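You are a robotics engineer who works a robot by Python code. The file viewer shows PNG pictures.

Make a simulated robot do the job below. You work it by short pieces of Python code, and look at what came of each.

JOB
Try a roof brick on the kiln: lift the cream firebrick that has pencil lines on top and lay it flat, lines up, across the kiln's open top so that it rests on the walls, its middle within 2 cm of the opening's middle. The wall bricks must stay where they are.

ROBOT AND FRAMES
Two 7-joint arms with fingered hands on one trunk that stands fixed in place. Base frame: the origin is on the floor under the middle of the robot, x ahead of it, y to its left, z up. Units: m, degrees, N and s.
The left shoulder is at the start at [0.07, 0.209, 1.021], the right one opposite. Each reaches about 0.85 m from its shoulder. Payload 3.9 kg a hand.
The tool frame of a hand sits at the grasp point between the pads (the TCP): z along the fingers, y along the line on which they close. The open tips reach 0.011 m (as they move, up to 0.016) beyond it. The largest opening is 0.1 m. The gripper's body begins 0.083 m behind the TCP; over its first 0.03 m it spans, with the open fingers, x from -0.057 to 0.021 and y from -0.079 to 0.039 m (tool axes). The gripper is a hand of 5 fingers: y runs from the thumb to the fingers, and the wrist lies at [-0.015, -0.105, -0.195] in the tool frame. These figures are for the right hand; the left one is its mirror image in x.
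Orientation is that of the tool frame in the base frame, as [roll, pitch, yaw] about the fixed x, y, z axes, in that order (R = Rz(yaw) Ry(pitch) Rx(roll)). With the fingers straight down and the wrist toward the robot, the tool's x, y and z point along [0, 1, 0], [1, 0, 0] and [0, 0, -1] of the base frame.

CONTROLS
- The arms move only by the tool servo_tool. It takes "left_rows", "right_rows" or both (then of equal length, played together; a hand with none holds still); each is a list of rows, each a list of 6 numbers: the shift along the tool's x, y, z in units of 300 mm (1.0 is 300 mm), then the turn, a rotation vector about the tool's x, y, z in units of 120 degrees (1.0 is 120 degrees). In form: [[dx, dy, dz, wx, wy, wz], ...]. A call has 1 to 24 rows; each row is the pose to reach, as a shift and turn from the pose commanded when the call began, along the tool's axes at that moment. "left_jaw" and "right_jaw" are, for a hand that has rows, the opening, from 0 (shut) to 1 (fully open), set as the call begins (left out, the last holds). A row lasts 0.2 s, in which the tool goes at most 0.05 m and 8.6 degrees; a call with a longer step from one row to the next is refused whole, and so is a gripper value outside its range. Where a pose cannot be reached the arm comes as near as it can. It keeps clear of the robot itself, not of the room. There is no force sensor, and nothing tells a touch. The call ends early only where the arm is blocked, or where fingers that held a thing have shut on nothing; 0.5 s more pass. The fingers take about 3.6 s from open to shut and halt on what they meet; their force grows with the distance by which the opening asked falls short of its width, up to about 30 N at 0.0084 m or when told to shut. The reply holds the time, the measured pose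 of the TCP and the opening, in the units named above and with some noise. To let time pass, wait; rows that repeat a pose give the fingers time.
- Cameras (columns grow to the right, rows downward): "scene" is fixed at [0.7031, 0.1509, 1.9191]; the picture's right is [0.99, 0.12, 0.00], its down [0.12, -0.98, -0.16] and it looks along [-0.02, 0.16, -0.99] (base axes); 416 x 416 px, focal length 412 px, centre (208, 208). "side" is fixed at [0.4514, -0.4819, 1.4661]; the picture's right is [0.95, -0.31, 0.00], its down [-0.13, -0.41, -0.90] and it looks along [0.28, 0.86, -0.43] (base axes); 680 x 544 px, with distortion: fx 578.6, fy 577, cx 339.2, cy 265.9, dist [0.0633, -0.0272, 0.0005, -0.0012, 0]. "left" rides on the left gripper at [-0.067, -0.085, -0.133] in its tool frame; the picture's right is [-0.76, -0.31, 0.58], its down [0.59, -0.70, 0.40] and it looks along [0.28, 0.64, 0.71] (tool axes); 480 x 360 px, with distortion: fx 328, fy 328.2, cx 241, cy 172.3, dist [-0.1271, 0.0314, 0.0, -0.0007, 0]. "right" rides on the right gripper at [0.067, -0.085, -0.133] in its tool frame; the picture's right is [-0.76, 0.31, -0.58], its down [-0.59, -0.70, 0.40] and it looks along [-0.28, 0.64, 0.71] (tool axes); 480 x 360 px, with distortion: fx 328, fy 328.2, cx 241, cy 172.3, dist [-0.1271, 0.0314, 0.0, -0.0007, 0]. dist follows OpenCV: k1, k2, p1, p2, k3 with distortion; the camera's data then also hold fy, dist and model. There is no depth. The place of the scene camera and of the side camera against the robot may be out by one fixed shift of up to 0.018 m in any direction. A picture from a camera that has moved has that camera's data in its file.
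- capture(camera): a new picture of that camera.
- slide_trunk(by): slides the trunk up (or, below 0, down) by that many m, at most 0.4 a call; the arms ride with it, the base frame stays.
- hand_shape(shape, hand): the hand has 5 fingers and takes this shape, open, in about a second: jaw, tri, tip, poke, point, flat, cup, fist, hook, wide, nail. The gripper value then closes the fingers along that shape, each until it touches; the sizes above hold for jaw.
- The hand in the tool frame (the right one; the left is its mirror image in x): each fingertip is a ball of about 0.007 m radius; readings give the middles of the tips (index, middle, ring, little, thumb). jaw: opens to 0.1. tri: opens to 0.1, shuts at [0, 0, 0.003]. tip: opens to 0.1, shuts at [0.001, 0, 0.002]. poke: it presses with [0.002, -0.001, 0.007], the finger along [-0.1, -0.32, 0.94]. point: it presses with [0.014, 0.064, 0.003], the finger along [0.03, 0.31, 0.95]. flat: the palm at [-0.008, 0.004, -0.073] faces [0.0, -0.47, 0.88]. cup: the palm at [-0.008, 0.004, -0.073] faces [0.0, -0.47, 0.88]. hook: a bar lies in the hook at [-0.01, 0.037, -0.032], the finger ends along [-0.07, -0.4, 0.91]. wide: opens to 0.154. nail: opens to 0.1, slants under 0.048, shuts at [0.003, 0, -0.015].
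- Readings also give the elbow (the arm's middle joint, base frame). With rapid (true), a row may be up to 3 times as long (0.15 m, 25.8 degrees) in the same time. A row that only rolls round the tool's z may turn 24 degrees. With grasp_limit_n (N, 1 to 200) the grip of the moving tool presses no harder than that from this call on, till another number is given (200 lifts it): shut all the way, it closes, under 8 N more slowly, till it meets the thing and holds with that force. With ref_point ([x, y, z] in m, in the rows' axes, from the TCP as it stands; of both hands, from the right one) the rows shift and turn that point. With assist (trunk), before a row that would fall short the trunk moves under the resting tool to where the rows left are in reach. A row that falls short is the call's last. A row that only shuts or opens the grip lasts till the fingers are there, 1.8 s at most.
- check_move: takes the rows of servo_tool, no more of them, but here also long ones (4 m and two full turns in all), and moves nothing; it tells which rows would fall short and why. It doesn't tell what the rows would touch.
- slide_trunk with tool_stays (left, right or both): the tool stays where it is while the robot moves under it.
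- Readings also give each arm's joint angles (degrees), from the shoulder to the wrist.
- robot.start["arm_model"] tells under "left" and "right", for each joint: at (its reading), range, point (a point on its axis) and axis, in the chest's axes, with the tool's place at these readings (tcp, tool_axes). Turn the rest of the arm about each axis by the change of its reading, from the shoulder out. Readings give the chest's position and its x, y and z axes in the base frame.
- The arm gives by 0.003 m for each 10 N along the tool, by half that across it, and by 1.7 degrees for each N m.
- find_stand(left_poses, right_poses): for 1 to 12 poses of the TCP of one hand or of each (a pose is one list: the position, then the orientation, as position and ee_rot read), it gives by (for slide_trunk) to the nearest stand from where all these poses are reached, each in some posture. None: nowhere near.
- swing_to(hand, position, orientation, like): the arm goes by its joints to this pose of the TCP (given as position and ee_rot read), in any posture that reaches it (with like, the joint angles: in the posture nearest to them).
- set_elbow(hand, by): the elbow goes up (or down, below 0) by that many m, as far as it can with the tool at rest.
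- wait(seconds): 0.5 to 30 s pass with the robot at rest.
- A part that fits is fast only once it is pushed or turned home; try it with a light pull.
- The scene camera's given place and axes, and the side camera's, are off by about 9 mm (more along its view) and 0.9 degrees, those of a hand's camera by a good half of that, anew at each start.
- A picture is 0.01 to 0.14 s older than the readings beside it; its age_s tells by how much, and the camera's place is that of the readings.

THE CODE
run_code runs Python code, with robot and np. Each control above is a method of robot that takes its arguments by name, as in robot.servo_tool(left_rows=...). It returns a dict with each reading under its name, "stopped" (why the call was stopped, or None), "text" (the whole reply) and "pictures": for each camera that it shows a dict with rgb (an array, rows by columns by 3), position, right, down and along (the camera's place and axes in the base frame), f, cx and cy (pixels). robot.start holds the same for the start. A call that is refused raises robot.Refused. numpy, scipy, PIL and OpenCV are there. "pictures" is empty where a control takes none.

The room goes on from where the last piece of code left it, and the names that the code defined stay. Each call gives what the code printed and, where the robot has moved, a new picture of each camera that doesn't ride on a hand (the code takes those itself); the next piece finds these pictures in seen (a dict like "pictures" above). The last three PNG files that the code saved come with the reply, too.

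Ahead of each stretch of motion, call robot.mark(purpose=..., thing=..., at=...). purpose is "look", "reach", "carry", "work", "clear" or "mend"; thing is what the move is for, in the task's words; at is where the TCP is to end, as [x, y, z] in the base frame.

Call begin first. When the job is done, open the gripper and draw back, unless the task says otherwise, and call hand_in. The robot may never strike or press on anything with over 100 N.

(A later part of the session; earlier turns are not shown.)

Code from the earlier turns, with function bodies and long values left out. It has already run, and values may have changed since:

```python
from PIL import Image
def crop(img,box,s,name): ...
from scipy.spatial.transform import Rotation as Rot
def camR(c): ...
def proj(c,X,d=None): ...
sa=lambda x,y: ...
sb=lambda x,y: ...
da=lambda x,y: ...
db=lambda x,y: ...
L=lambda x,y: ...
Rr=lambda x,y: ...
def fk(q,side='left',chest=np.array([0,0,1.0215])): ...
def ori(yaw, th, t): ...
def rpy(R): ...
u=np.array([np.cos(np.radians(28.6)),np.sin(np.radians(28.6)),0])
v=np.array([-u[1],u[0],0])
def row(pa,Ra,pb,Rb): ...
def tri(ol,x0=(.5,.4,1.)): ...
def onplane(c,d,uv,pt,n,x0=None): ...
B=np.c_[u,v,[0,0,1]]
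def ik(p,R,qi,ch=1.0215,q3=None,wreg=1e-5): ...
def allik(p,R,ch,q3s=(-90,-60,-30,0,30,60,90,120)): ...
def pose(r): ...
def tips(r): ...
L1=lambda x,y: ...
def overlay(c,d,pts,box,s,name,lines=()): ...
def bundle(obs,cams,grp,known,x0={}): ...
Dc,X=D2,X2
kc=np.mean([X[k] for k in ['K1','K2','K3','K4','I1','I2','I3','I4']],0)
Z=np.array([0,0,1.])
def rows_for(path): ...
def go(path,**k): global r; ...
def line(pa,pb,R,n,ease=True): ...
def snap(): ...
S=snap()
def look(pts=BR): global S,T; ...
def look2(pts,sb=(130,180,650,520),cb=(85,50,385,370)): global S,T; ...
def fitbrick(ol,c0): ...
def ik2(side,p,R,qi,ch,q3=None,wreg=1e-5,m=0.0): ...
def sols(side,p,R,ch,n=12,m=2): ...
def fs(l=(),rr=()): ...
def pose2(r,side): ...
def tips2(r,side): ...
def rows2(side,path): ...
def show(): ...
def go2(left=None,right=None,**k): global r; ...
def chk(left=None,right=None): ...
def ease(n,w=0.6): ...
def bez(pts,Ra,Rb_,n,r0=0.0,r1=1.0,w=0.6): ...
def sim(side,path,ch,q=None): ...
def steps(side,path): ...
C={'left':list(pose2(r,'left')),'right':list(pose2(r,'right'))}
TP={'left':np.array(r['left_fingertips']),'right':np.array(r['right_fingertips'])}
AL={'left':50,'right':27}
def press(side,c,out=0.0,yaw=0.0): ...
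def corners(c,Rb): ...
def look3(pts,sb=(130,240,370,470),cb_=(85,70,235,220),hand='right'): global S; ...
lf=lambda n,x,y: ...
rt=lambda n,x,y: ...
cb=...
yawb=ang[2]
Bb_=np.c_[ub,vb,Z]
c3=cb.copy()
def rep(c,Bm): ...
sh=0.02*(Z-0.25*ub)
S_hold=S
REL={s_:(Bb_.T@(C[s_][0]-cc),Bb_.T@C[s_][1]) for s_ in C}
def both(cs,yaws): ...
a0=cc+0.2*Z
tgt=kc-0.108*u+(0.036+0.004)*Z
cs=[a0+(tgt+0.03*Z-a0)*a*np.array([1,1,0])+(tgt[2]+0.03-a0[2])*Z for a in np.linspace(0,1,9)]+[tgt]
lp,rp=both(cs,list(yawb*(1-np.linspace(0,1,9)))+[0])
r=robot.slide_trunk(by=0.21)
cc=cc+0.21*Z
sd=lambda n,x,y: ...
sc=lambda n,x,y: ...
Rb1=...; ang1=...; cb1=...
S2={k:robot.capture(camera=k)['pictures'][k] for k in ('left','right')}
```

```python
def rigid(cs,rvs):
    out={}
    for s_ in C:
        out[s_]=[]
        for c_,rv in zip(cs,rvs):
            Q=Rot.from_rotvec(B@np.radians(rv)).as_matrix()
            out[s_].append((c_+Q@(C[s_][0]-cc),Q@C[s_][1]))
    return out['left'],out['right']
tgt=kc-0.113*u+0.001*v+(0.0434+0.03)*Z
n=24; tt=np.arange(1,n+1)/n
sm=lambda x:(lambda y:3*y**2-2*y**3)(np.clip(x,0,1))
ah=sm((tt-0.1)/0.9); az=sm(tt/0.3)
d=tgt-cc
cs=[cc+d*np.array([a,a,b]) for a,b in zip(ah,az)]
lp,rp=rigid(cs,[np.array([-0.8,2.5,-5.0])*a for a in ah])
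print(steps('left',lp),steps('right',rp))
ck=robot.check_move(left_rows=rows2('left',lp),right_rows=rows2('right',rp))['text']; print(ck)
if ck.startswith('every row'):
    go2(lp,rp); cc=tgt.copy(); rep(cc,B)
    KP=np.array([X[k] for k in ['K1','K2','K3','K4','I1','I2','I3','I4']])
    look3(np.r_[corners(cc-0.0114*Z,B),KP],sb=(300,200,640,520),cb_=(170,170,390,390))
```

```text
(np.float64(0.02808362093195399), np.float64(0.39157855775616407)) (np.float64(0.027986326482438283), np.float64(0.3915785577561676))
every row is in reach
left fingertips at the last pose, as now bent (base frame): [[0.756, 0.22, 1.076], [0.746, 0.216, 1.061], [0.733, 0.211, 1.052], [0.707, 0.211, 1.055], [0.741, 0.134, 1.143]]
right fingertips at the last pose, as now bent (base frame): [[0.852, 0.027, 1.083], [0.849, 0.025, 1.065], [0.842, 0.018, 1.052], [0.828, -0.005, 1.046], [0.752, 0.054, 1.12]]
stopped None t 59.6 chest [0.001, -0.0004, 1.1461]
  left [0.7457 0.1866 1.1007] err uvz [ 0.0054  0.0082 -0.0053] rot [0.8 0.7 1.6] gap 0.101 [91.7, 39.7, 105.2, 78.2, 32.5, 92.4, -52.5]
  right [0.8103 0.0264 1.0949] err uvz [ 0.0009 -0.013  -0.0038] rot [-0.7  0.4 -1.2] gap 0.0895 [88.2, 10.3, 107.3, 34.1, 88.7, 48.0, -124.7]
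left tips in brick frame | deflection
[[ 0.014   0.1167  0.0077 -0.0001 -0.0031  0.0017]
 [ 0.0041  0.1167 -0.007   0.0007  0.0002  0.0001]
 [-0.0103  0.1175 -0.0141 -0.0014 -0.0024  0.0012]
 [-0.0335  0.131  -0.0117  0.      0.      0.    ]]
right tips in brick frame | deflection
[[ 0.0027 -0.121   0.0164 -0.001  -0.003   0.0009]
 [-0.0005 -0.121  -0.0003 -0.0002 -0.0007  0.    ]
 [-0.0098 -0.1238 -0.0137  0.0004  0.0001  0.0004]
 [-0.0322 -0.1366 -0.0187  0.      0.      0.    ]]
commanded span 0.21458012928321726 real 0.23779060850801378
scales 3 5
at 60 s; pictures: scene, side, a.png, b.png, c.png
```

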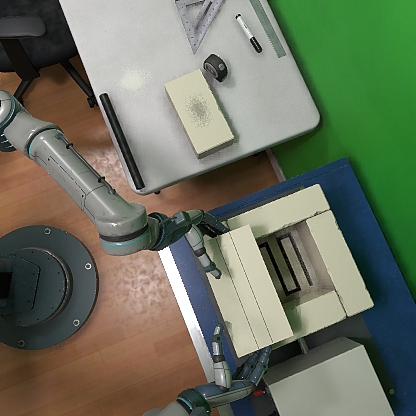

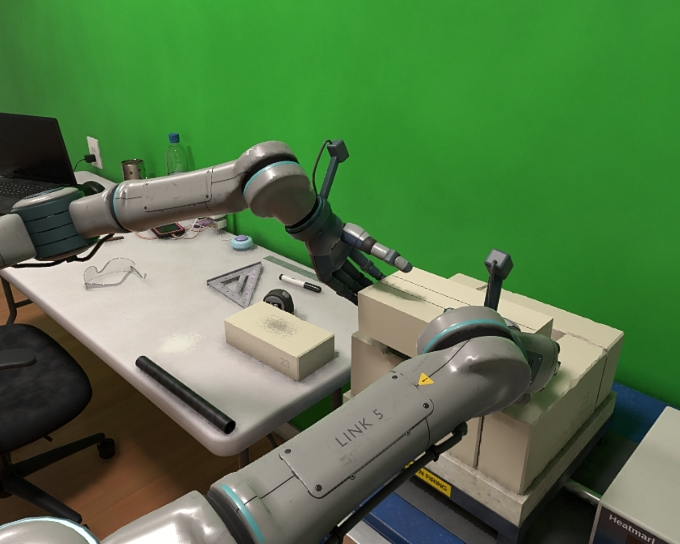

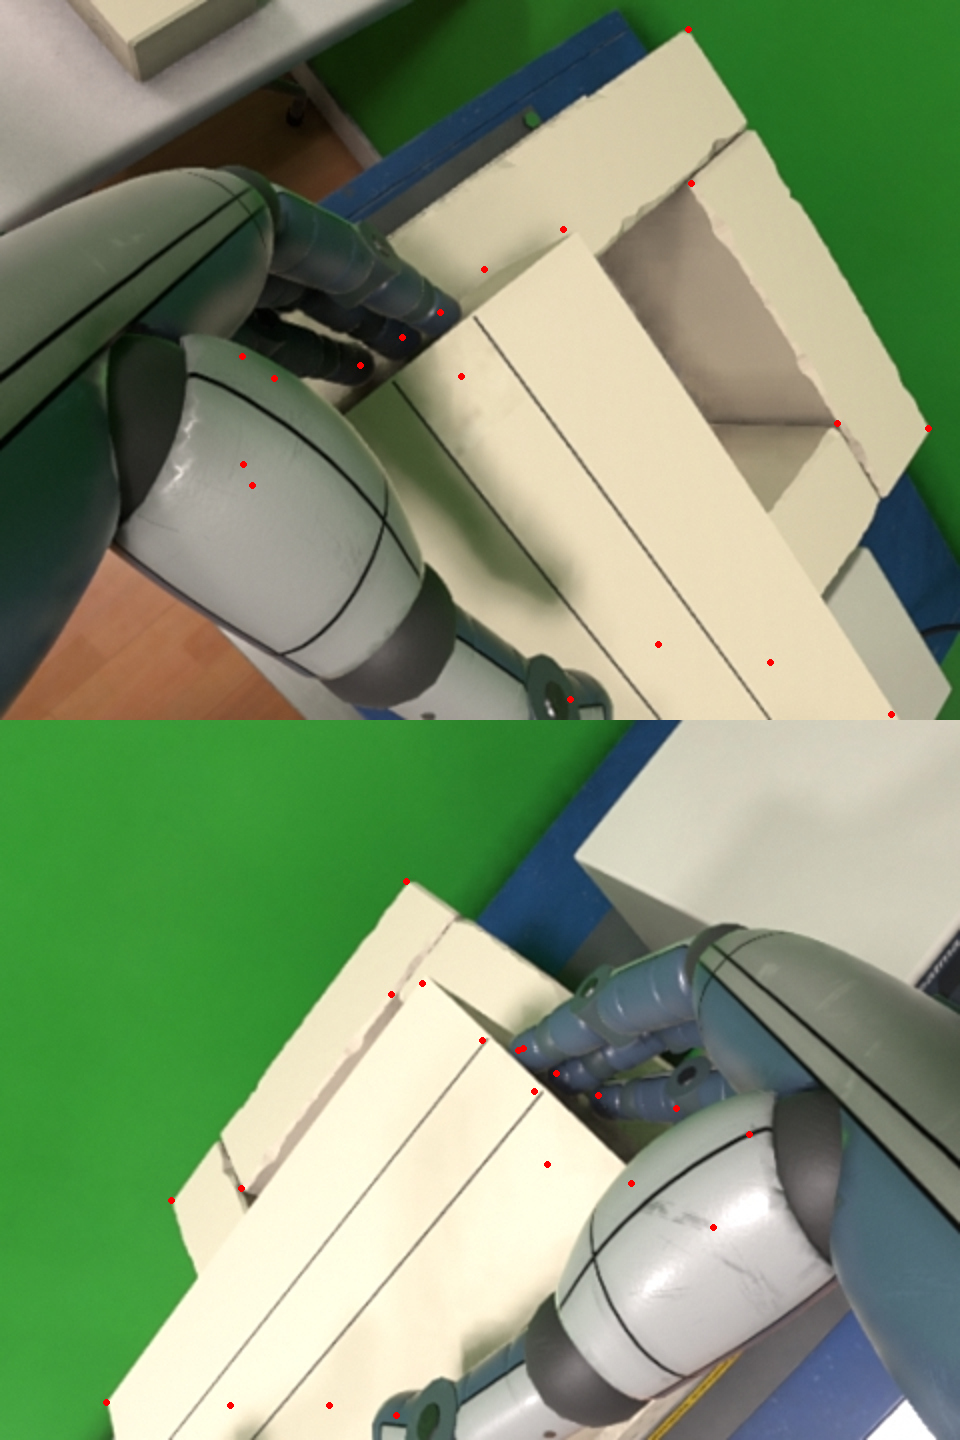

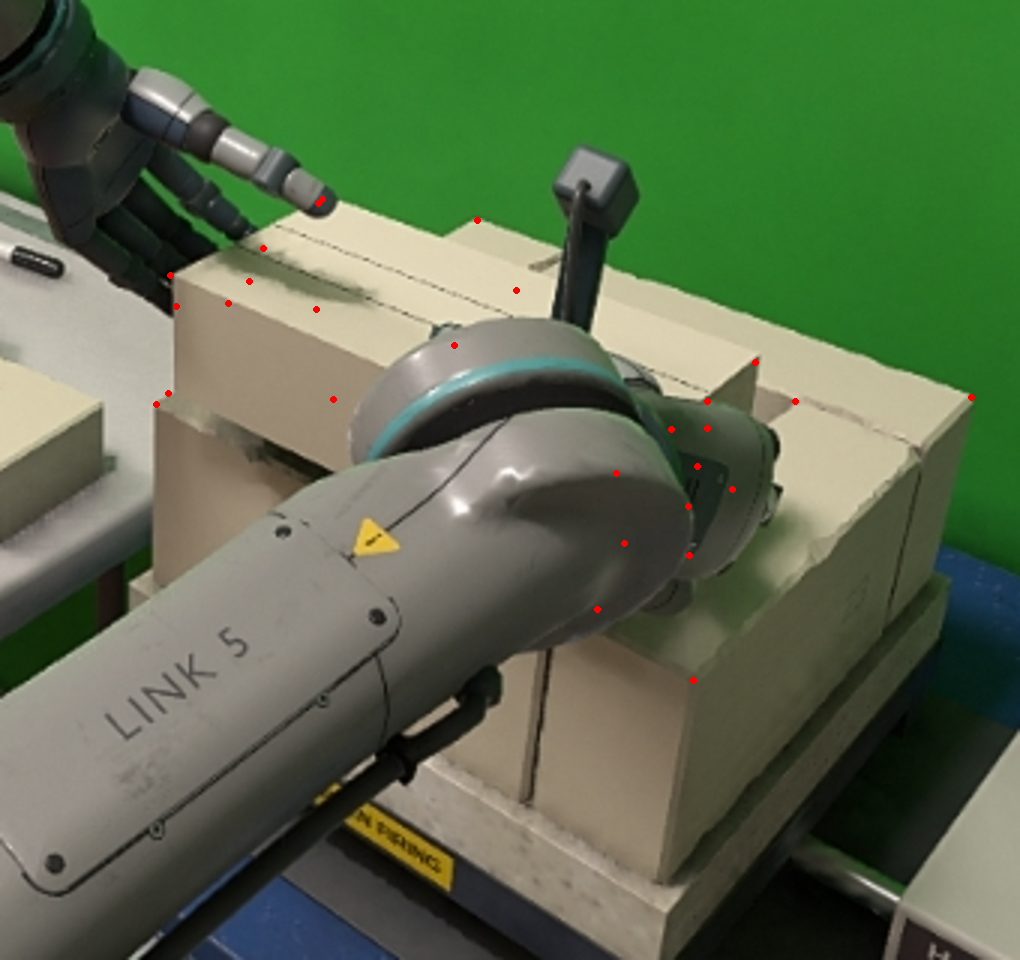

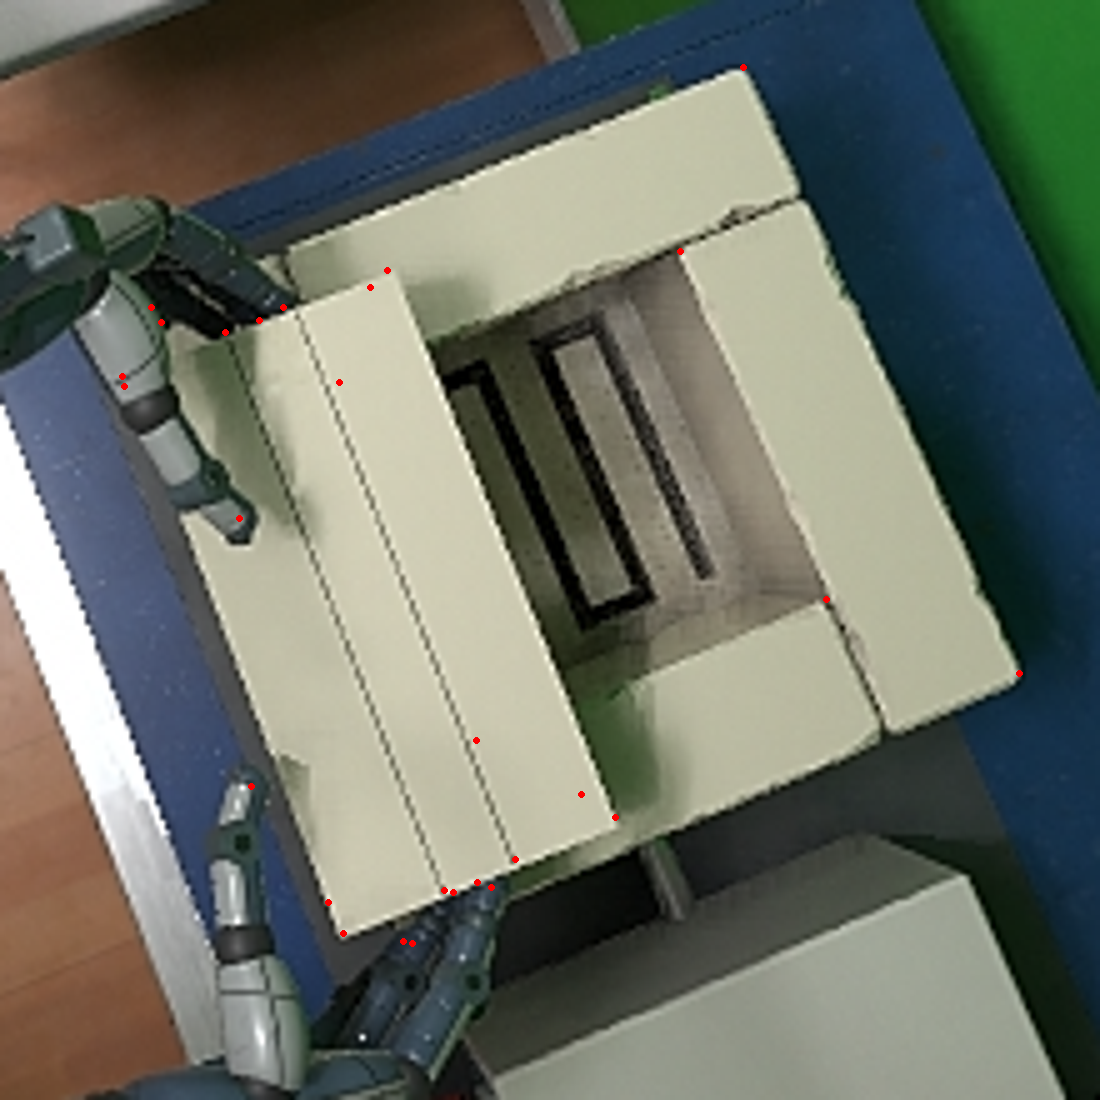

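```python
sd=lambda n,x,y:('side',n,(x/3+300,y/3+200)); sc=lambda n,x,y:('scene',n,(x/5+170,y/5+170))
cb2,Rb2,ang2=fitbrick([sd('A',174,276),sd('C',759,356),sd('Ab',174,394),sc('D',342,937),sc('C',620,824),sc('B',396,272),lf('B',575,231),rt('C',429,979),rt('ln1',487,1039),rt('ln2',544,1091)],cc)
print((cb2-kc)@B,ang2); print((corners(cb2,Rb2)[4:8]-kc)@B)
```

```text
res [-0.1  0.4  0.4  2.4  0.1 -0.3 -0.4 -0.2 -0.9  0.3 -0.5  0.4  0.2  0.1 -1.6 -0.2  0.5 -0.3 -0.6  0.1]
[-0.112  -0.0006  0.0622] [ 0.2353 -1.8614 -0.7666]
[[-0.1664  0.1146  0.0289]
 [-0.0525  0.1131  0.0326]
 [-0.0555 -0.1155  0.0316]
 [-0.1695 -0.114   0.0279]]
at 60 s; pictures: none, as the robot has not moved
```

```python
dz=np.array([0.003,0.009,0.015,0.020,0.024,0.027,0.029,0.0305,0.032]); aa=np.clip(dz/0.024,0,1)
cs=[cc+0.002*u*a-h*Z for a,h in zip(aa,dz)]
lp,rp=rigid(cs,[np.array([-0.2,1.1,0.6])*a for a in aa])
ck=robot.check_move(left_rows=rows2('left',lp),right_rows=rows2('right',rp))['text']; print(ck)
if ck.startswith('every row'):
    go2(lp,rp); cc=cs[-1].copy(); rep(kc,B)
    look3(np.r_[corners(kc-0.11*u+0.032*Z,B),KP],sb=(300,200,640,520),cb_=(170,170,390,390))
```

```text
every row is in reach
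left fingertips at the last pose, as now bent (base frame): [[0.756, 0.221, 1.043], [0.748, 0.216, 1.028], [0.734, 0.211, 1.021], [0.707, 0.211, 1.024], [0.744, 0.135, 1.111]]
right fingertips at the last pose, as now bent (base frame): [[0.855, 0.028, 1.051], [0.852, 0.026, 1.033], [0.844, 0.02, 1.021], [0.831, -0.004, 1.015], [0.755, 0.055, 1.089]]
stopped None t 64.7 chest [0.0013, 0.001, 1.1469]
  left [0.7463 0.1864 1.0709] err uvz [ 0.0037  0.0078 -0.0033] rot [0.7 0.5 0.9] gap 0.1014 [88.7, 40.3, 104.9, 78.9, 32.7, 89.5, -50.0]
  right [0.8129 0.0279 1.0644] err uvz [ 0.0004 -0.0127 -0.0033] rot [-0.9  0.3 -1.7] gap 0.0891 [86.2, 7.4, 108.1, 28.8, 90.1, 47.7, -129.5]
left tips in brick frame | deflection
[[-0.0974  0.1162  0.0521 -0.0022 -0.0039  0.0023]
 [-0.1096  0.1171  0.0374  0.0003 -0.0007 -0.0008]
 [-0.1237  0.1178  0.0292 -0.0014 -0.0024  0.0012]
 [-0.1468  0.1313  0.0319  0.      0.      0.    ]]
right tips in brick frame | deflection
[[-0.1076 -0.12    0.0589 -0.001  -0.003   0.0009]
 [-0.1113 -0.1211  0.0421 -0.0004 -0.0001 -0.0009]
 [-0.1206 -0.1229  0.029   0.0004  0.0001  0.0004]
 [-0.143  -0.1359  0.0245  0.      0.      0.    ]]
commanded span 0.21458012928321732 real 0.2382670780924078
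scales 3 5
at 65 s; pictures: scene, side, a.png, b.png, c.png
```

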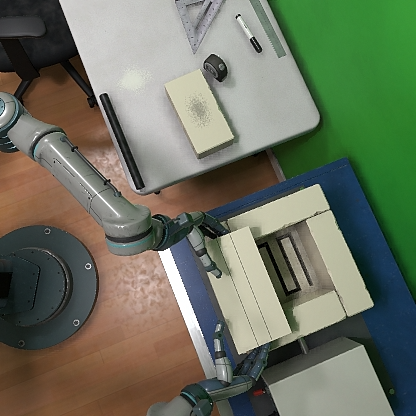

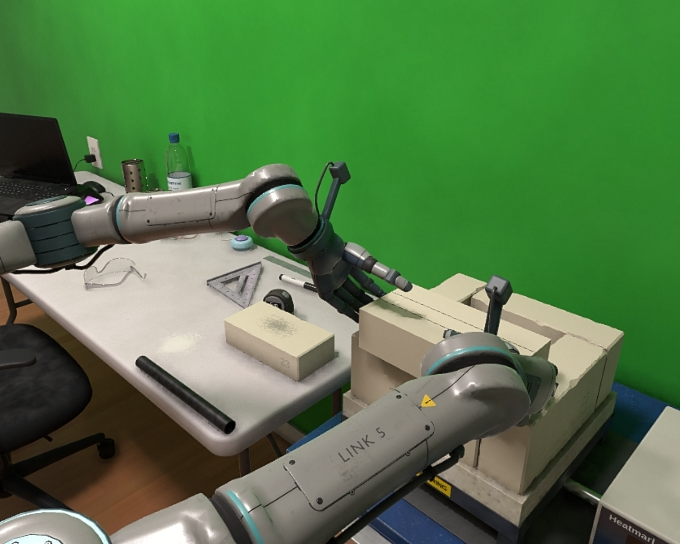

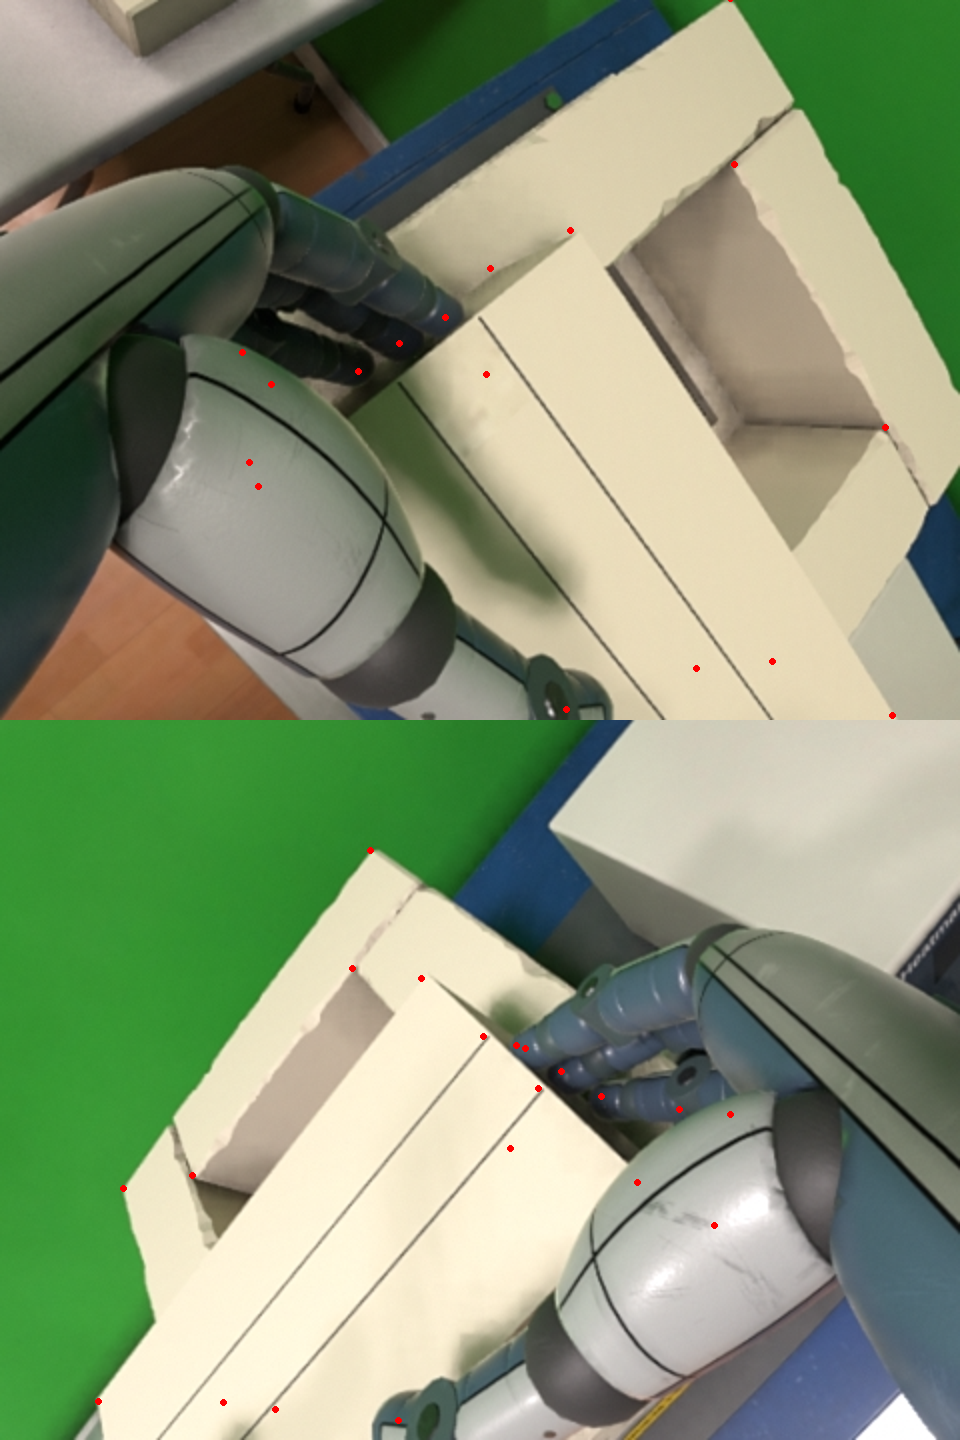

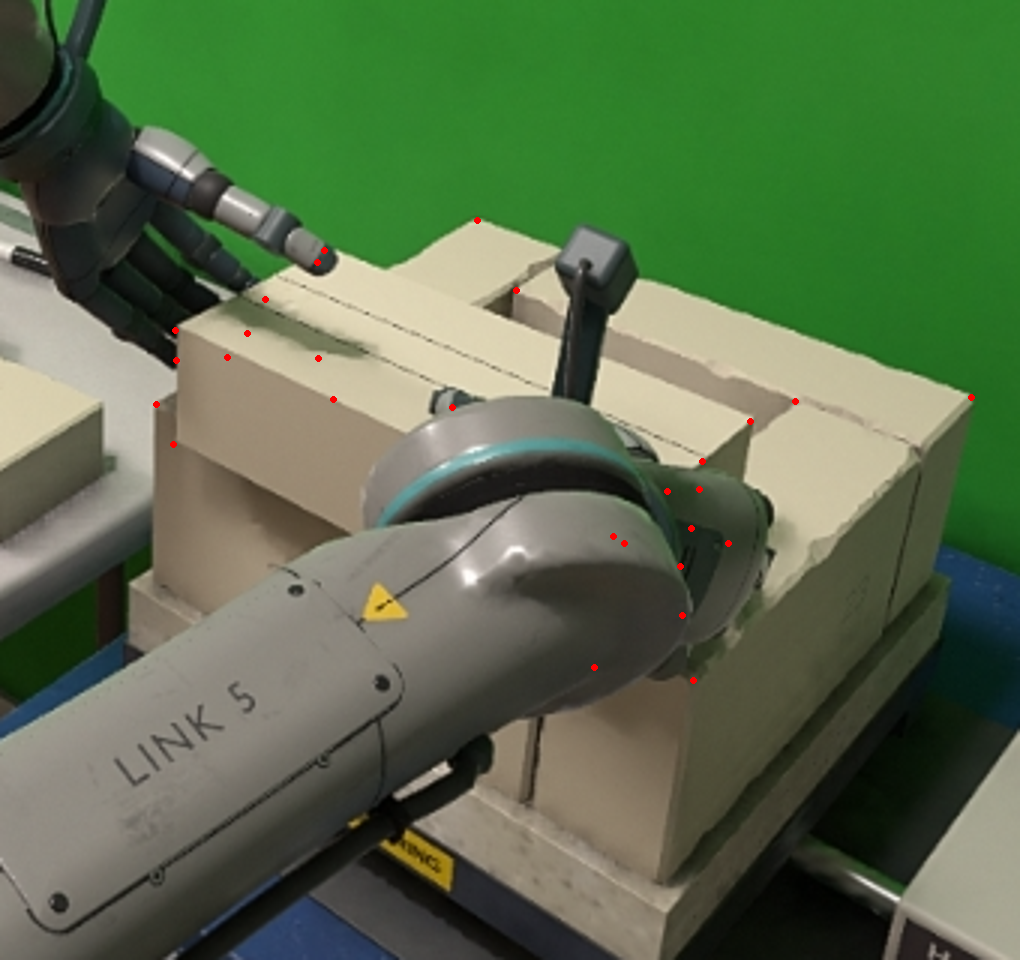

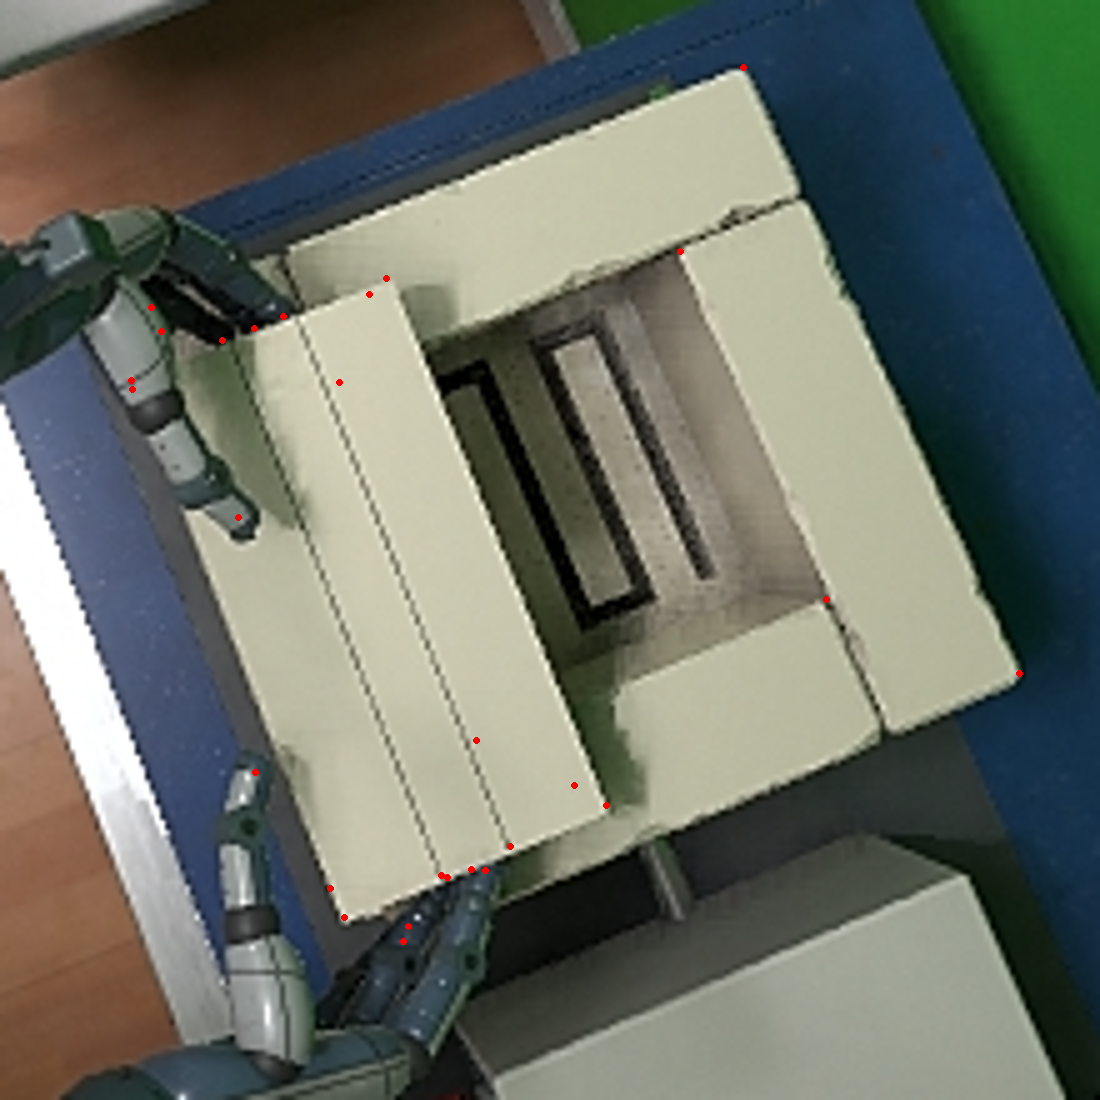

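```python
(pl,Rl),(pr_,Rr_)=C['left'],C['right']
AL['left']=43
_,Rp=press('left',kc)
def pushpose(ui,vi=0.0,h=0.045): return kc+ui*u+vi*v+h*Z-Rp@TP['left'][0]
ppush=pushpose(-0.192,-0.001)
print((ppush+TP['left']@Rp.T-kc)@B)
rel=[0.002,0.006,0.011,0.016,0.022]; dn=[0.001,0.002,0.003,0.003,0.002]; bk=[0,0,0,0.001,0.006]
lp=[(pl+a*v-h*Z-b*u,Rl) for a,h,b in zip(rel,dn,bk)]; rp=[(pr_-a*v-h*Z-b*u,Rr_) for a,h,b in zip(rel,dn,bk)]
a=lp[-1][0]; lp+=bez([a,a-0.075*u+0.02*v,a-0.135*u+0.005*v,ppush-0.025*u+0.02*v,ppush],Rl,Rp,14,w=0.4)
a=rp[-1][0]; prest=a-0.24*u-0.12*v+0.03*Z; rp+=bez([a,a-0.10*u-0.06*v+0.01*Z,prest],Rr_,Rr_,14,w=0.4)
for p,R in lp: print(np.round((p+TP['left'][:3]@R.T-kc)@B,3).tolist())
print(steps('left',lp),steps('right',rp),prest)
chk(lp,rp)
```

```text
[[-0.192  -0.001   0.045 ]
 [-0.1996 -0.0043  0.0306]
 [-0.213  -0.001   0.0185]
 [-0.236   0.0103  0.0186]
 [-0.2554 -0.0742  0.1021]]
[[-0.101, 0.114, 0.051], [-0.112, 0.11, 0.039], [-0.127, 0.114, 0.029]]
[[-0.101, 0.118, 0.05], [-0.112, 0.114, 0.038], [-0.127, 0.118, 0.028]]
[[-0.101, 0.123, 0.049], [-0.112, 0.119, 0.037], [-0.127, 0.123, 0.027]]
[[-0.102, 0.128, 0.049], [-0.113, 0.124, 0.037], [-0.128, 0.128, 0.027]]
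[[-0.107, 0.134, 0.05], [-0.118, 0.13, 0.038], [-0.133, 0.134, 0.028]]
[[-0.121, 0.137, 0.051], [-0.132, 0.134, 0.038], [-0.147, 0.137, 0.028]]
[[-0.138, 0.14, 0.051], [-0.148, 0.136, 0.038], [-0.163, 0.139, 0.028]]
[[-0.155, 0.14, 0.051], [-0.165, 0.137, 0.038], [-0.18, 0.14, 0.028]]
[[-0.172, 0.137, 0.051], [-0.182, 0.134, 0.038], [-0.197, 0.137, 0.028]]
[[-0.187, 0.13, 0.051], [-0.197, 0.127, 0.038], [-0.211, 0.13, 0.027]]
[[-0.2, 0.119, 0.051], [-0.209, 0.116, 0.037], [-0.223, 0.119, 0.027]]
[[-0.208, 0.104, 0.05], [-0.217, 0.1, 0.036], [-0.232, 0.104, 0.025]]
[[-0.213, 0.085, 0.049], [-0.222, 0.082, 0.035], [-0.236, 0.085, 0.024]]
[[-0.214, 0.065, 0.048], [-0.223, 0.061, 0.034], [-0.237, 0.065, 0.022]]
[[-0.212, 0.045, 0.046], [-0.221, 0.042, 0.032], [-0.235, 0.045, 0.021]]
[[-0.208, 0.027, 0.046], [-0.216, 0.024, 0.031], [-0.23, 0.027, 0.02]]
[[-0.203, 0.014, 0.045], [-0.21, 0.01, 0.031], [-0.224, 0.014, 0.019]]
[[-0.197, 0.004, 0.045], [-0.205, 0.001, 0.03], [-0.218, 0.004, 0.018]]
[[-0.192, -0.001, 0.045], [-0.2, -0.004, 0.031], [-0.213, -0.001, 0.018]]
(np.float64(0.02042759586124514), np.float64(0.912210318528102)) (np.float64(0.023376157268934848), np.float64(1.2477513084200163e-14)) [ 0.6585 -0.2035  1.0957]
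every row is in reach
left fingertips at the last pose, as now bent (base frame): [[0.731, 0.078, 1.036], [0.724, 0.075, 1.02], [0.712, 0.07, 1.009], [0.685, 0.07, 1.008], [0.71, -0.014, 1.093]]
right fingertips at the last pose, as now bent (base frame): [[0.707, -0.215, 1.08], [0.704, -0.216, 1.062], [0.696, -0.223, 1.049], [0.683, -0.246, 1.044], [0.607, -0.187, 1.118]]
at 68 s; pictures: scene, side
```

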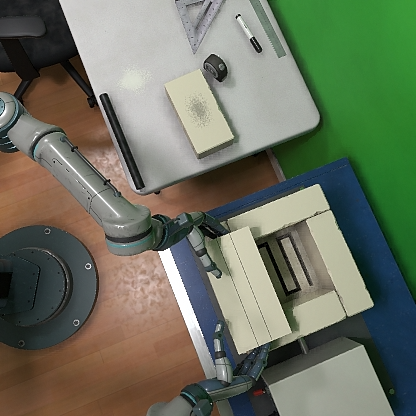

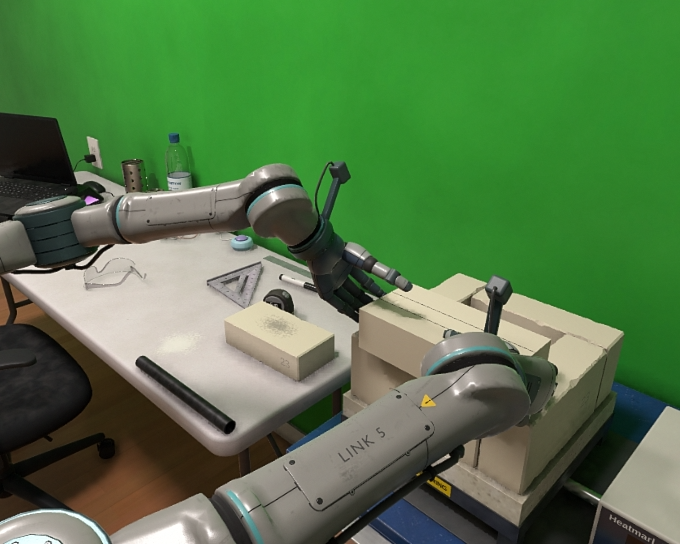

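```python
rp=rp[:5]; a=rp[-1][0]; prest=a-0.25*u-0.045*v+0.02*Z; rp+=bez([a,a-0.10*u-0.045*v+0.01*Z,prest],Rr_,Rr_,14,w=0.4)
robot.mark(purpose="reach",thing="cream firebrick with pencil lines (its long side, to slide it to the opening's middle)",at=[float(x) for x in ppush])
go2(lp,rp,left_jaw=0.65,right_jaw=1.0)
print((tips2(r,'left')-kc)@B,r['left_fingertips'])
look3(np.r_[corners(kc-0.11*u+0.032*Z,B),KP],sb=(300,200,640,520),cb_=(170,170,390,390))
```

```text
stopped None t 72.0 chest [-0.0, -0.0002, 1.143]
  left [0.7167 0.0324 1.0598] err uvz [-0.0003  0.0003 -0.0005] rot [ 0.   0.2 -0.1] gap 0.1002 [90.0, 25.5, 96.7, 86.0, 14.1, 95.8, -31.1]
  right [ 0.6118 -0.1422  1.0852] err uvz [-0.0016  0.0012 -0.0005] rot [-0.2 -0.  -0.2] gap 0.0996 [77.2, 69.0, 110.1, 104.2, 89.0, 46.1, -108.8]
[[-0.1919 -0.0018  0.0442]
 [-0.2009 -0.0041  0.0295]
 [-0.2132 -0.0031  0.0198]
 [-0.2363  0.0106  0.0181]
 [-0.2556 -0.0739  0.1017]] [[-0.006, 0.055, 0.0006], [0.011, 0.0569, 0.0039], [0.0264, 0.0563, 0.0009], [0.0426, 0.0533, -0.0204], [0.0, -0.0569, 0.0026]]
scales 3 5
at 72 s; pictures: scene, side, a.png, b.png, c.png
```

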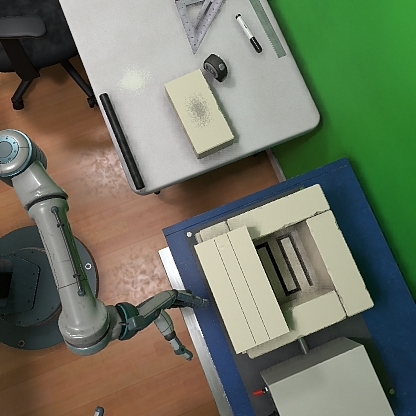

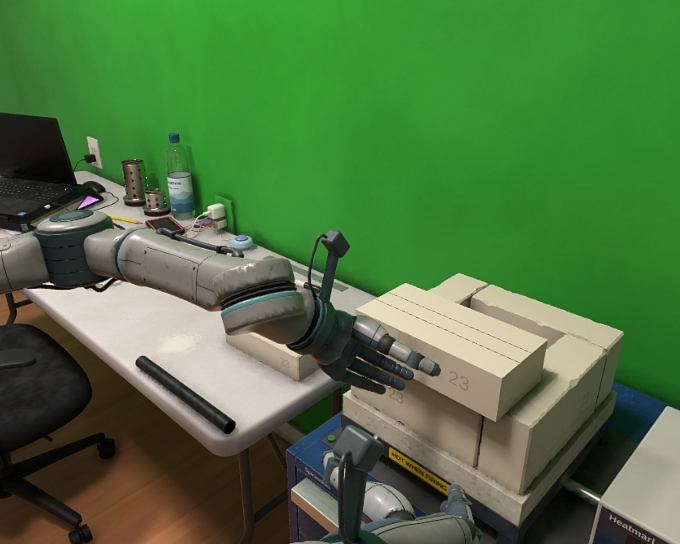

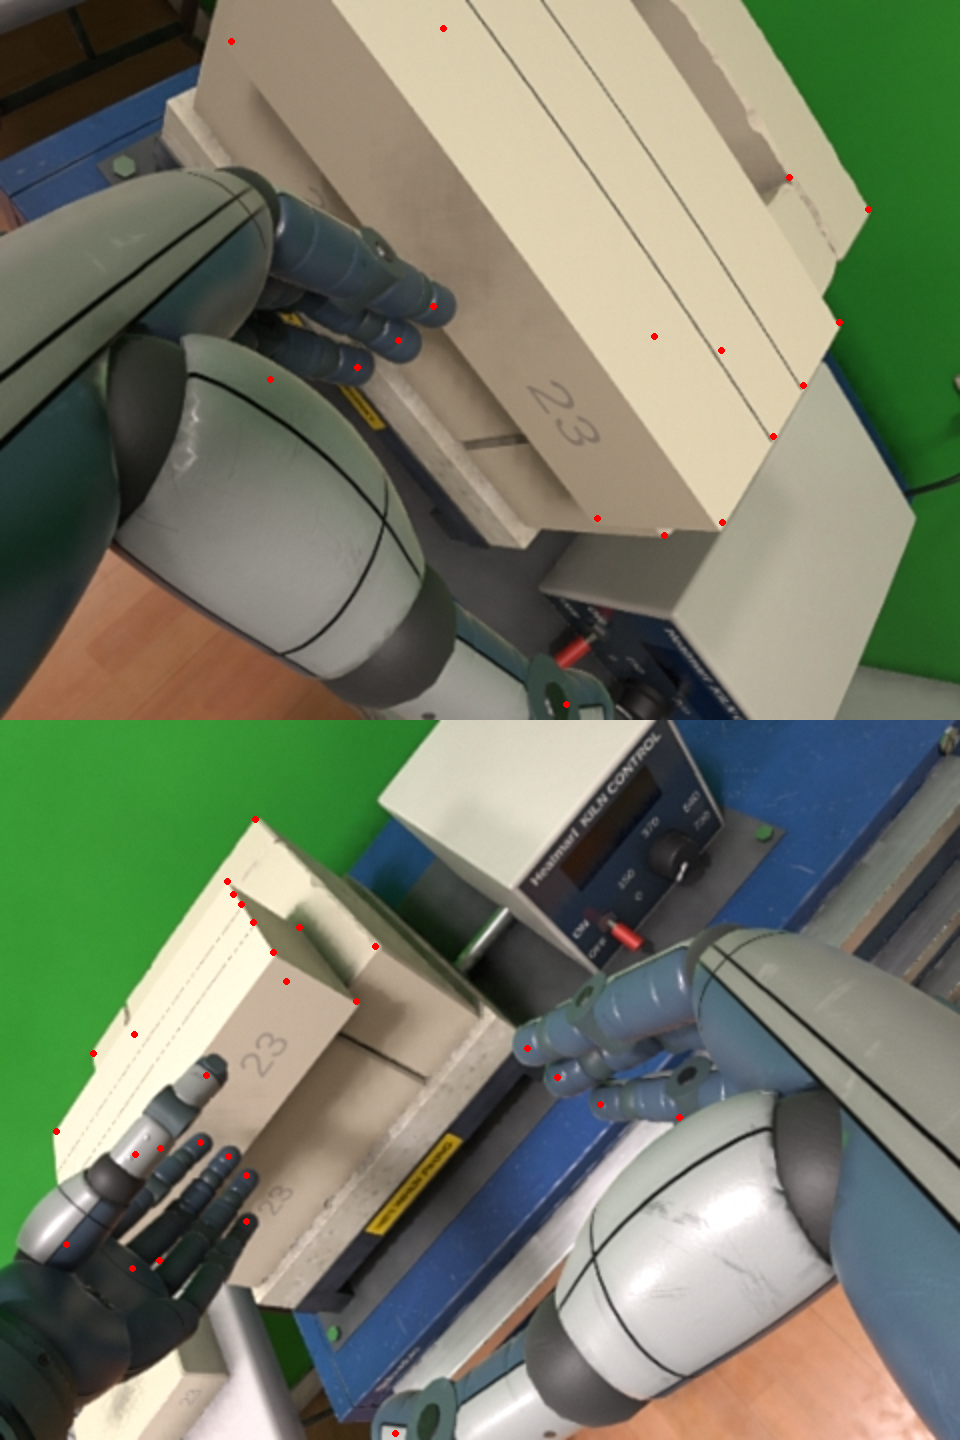

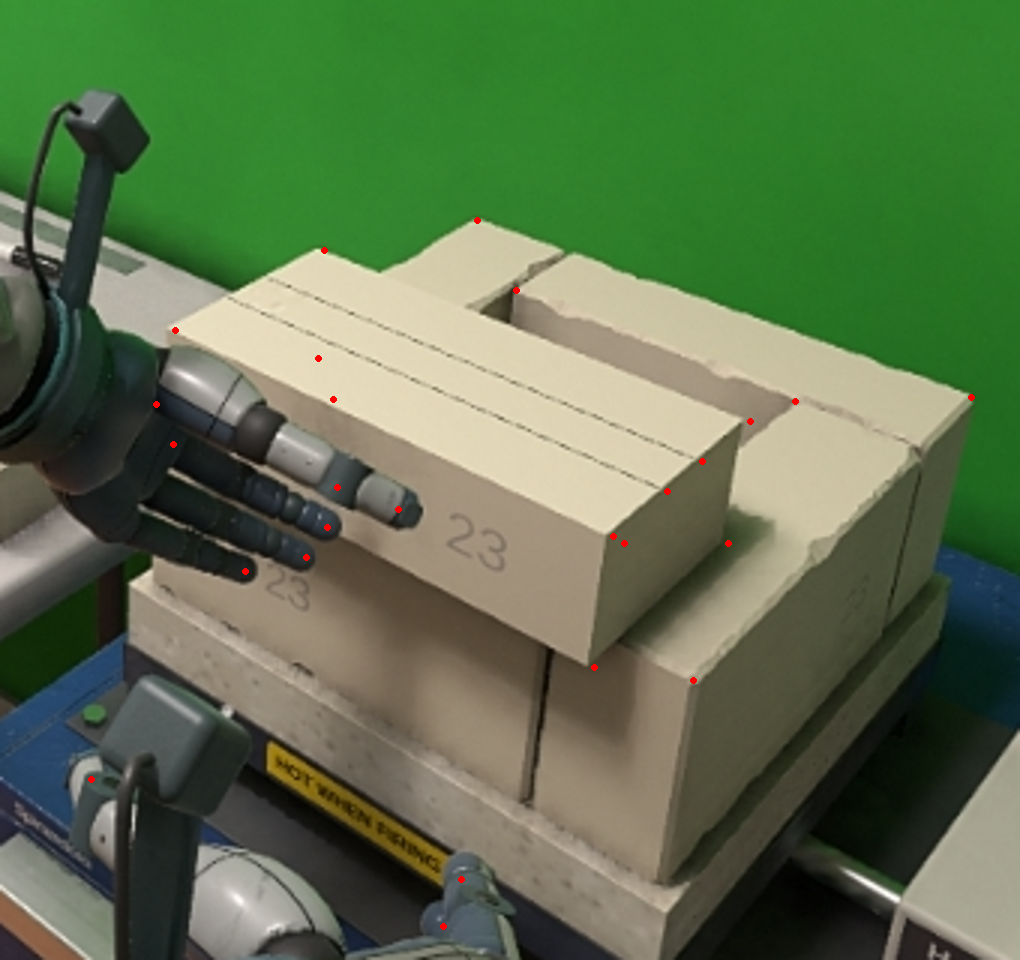

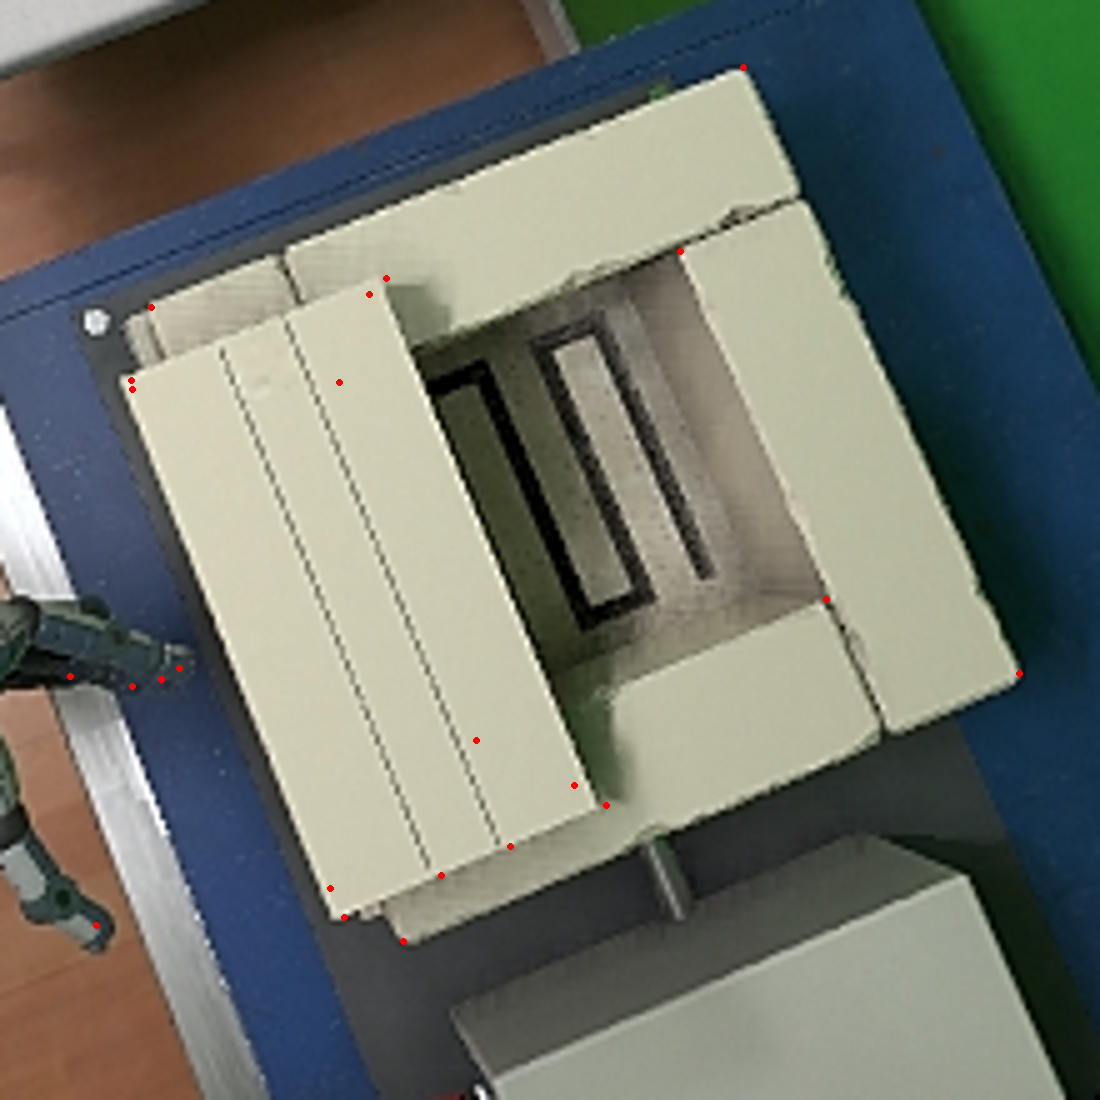

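```python
cb2,Rb2,ang2=fitbrick([sd('A',168,330),sd('B',318,249),sd('C',741,422),sd('D',605,537),sd('Db',588,665),sc('A',120,379),sc('D',333,920),sc('C',598,806),sc('B',378,278),lf('D',720,531),lf('C',839,325)],kc)
print((cb2-kc)@B,ang2); vb0=((cb2-kc)@B)[1]
S_pre=S
pend=pushpose(-0.062,vb0,0.047)
print(robot.check_move(left_rows=rows2('left',bez([C['left'][0],pend+0.01*u],Rp,Rp,8)))['text'][:150])
robot.mark(purpose="work",thing="cream firebrick with pencil lines (slide to the opening's middle)",at=[float(x) for x in pend])
us=[-0.185,-0.179,-0.174,-0.168,-0.161,-0.153,-0.145,-0.138]; hs=[0.045,0.045,0.045,0.0455,0.046,0.0465,0.0465,0.0465]
go2(left=[(pushpose(a,vb0+0.001,h),Rp) for a,h in zip(us,hs)])
print((tips2(r,'left')-kc)@B,r['left_fingertips'])
look3(np.r_[corners(kc-0.075*u+vb0*v+0.032*Z,B),KP],sb=(300,200,640,520),cb_=(170,170,390,390))
```

```text
res [-0.3 -0.3 -0.1  0.3  0.8 -0.6  0.2 -0.5 -0.4  0.7  0.1  0.5  0.1  0.  -0.3  0.4 -0.4  0.2 -0.2 -0.5  0.   0.1]
[-0.1144  0.0012  0.0339] [-0.0792  0.1156 -0.0282]
every row is in reach
left fingertips at the last pose, as now bent (base frame): [[0.852, 0.15, 1.036], [0.846, 0.144, 1.021], [0.834, 0.139, 1.011],
stopped None t 74.1 chest [-0.0002, -0.0002, 1.143]
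  left [0.7632 0.0633 1.0622] err uvz [0.0013 0.002  0.0004] rot [0.  0.2 0. ] gap 0.1007 [89.2, 23.8, 98.6, 74.7, 18.1, 87.9, -35.7]
  right [ 0.6118 -0.1422  1.0855] err uvz [-0.0016  0.0012 -0.0002] rot [-0.2 -0.  -0.1] gap 0.0996 [77.2, 68.9, 110.2, 104.2, 89.1, 46.2, -108.9]
[[-0.135   0.0045  0.0465]
 [-0.1453  0.0008  0.0319]
 [-0.1577  0.0018  0.0222]
 [-0.1808  0.0154  0.0205]
 [-0.1999 -0.0691  0.1041]] [[-0.0069, 0.0566, 0.0003], [0.011, 0.0569, 0.0039], [0.0264, 0.0563, 0.0009], [0.0426, 0.0533, -0.0204], [0.0, -0.0569, 0.0026]]
scales 3 5
at 74 s; pictures: scene, side, a.png, b.png, c.png
```

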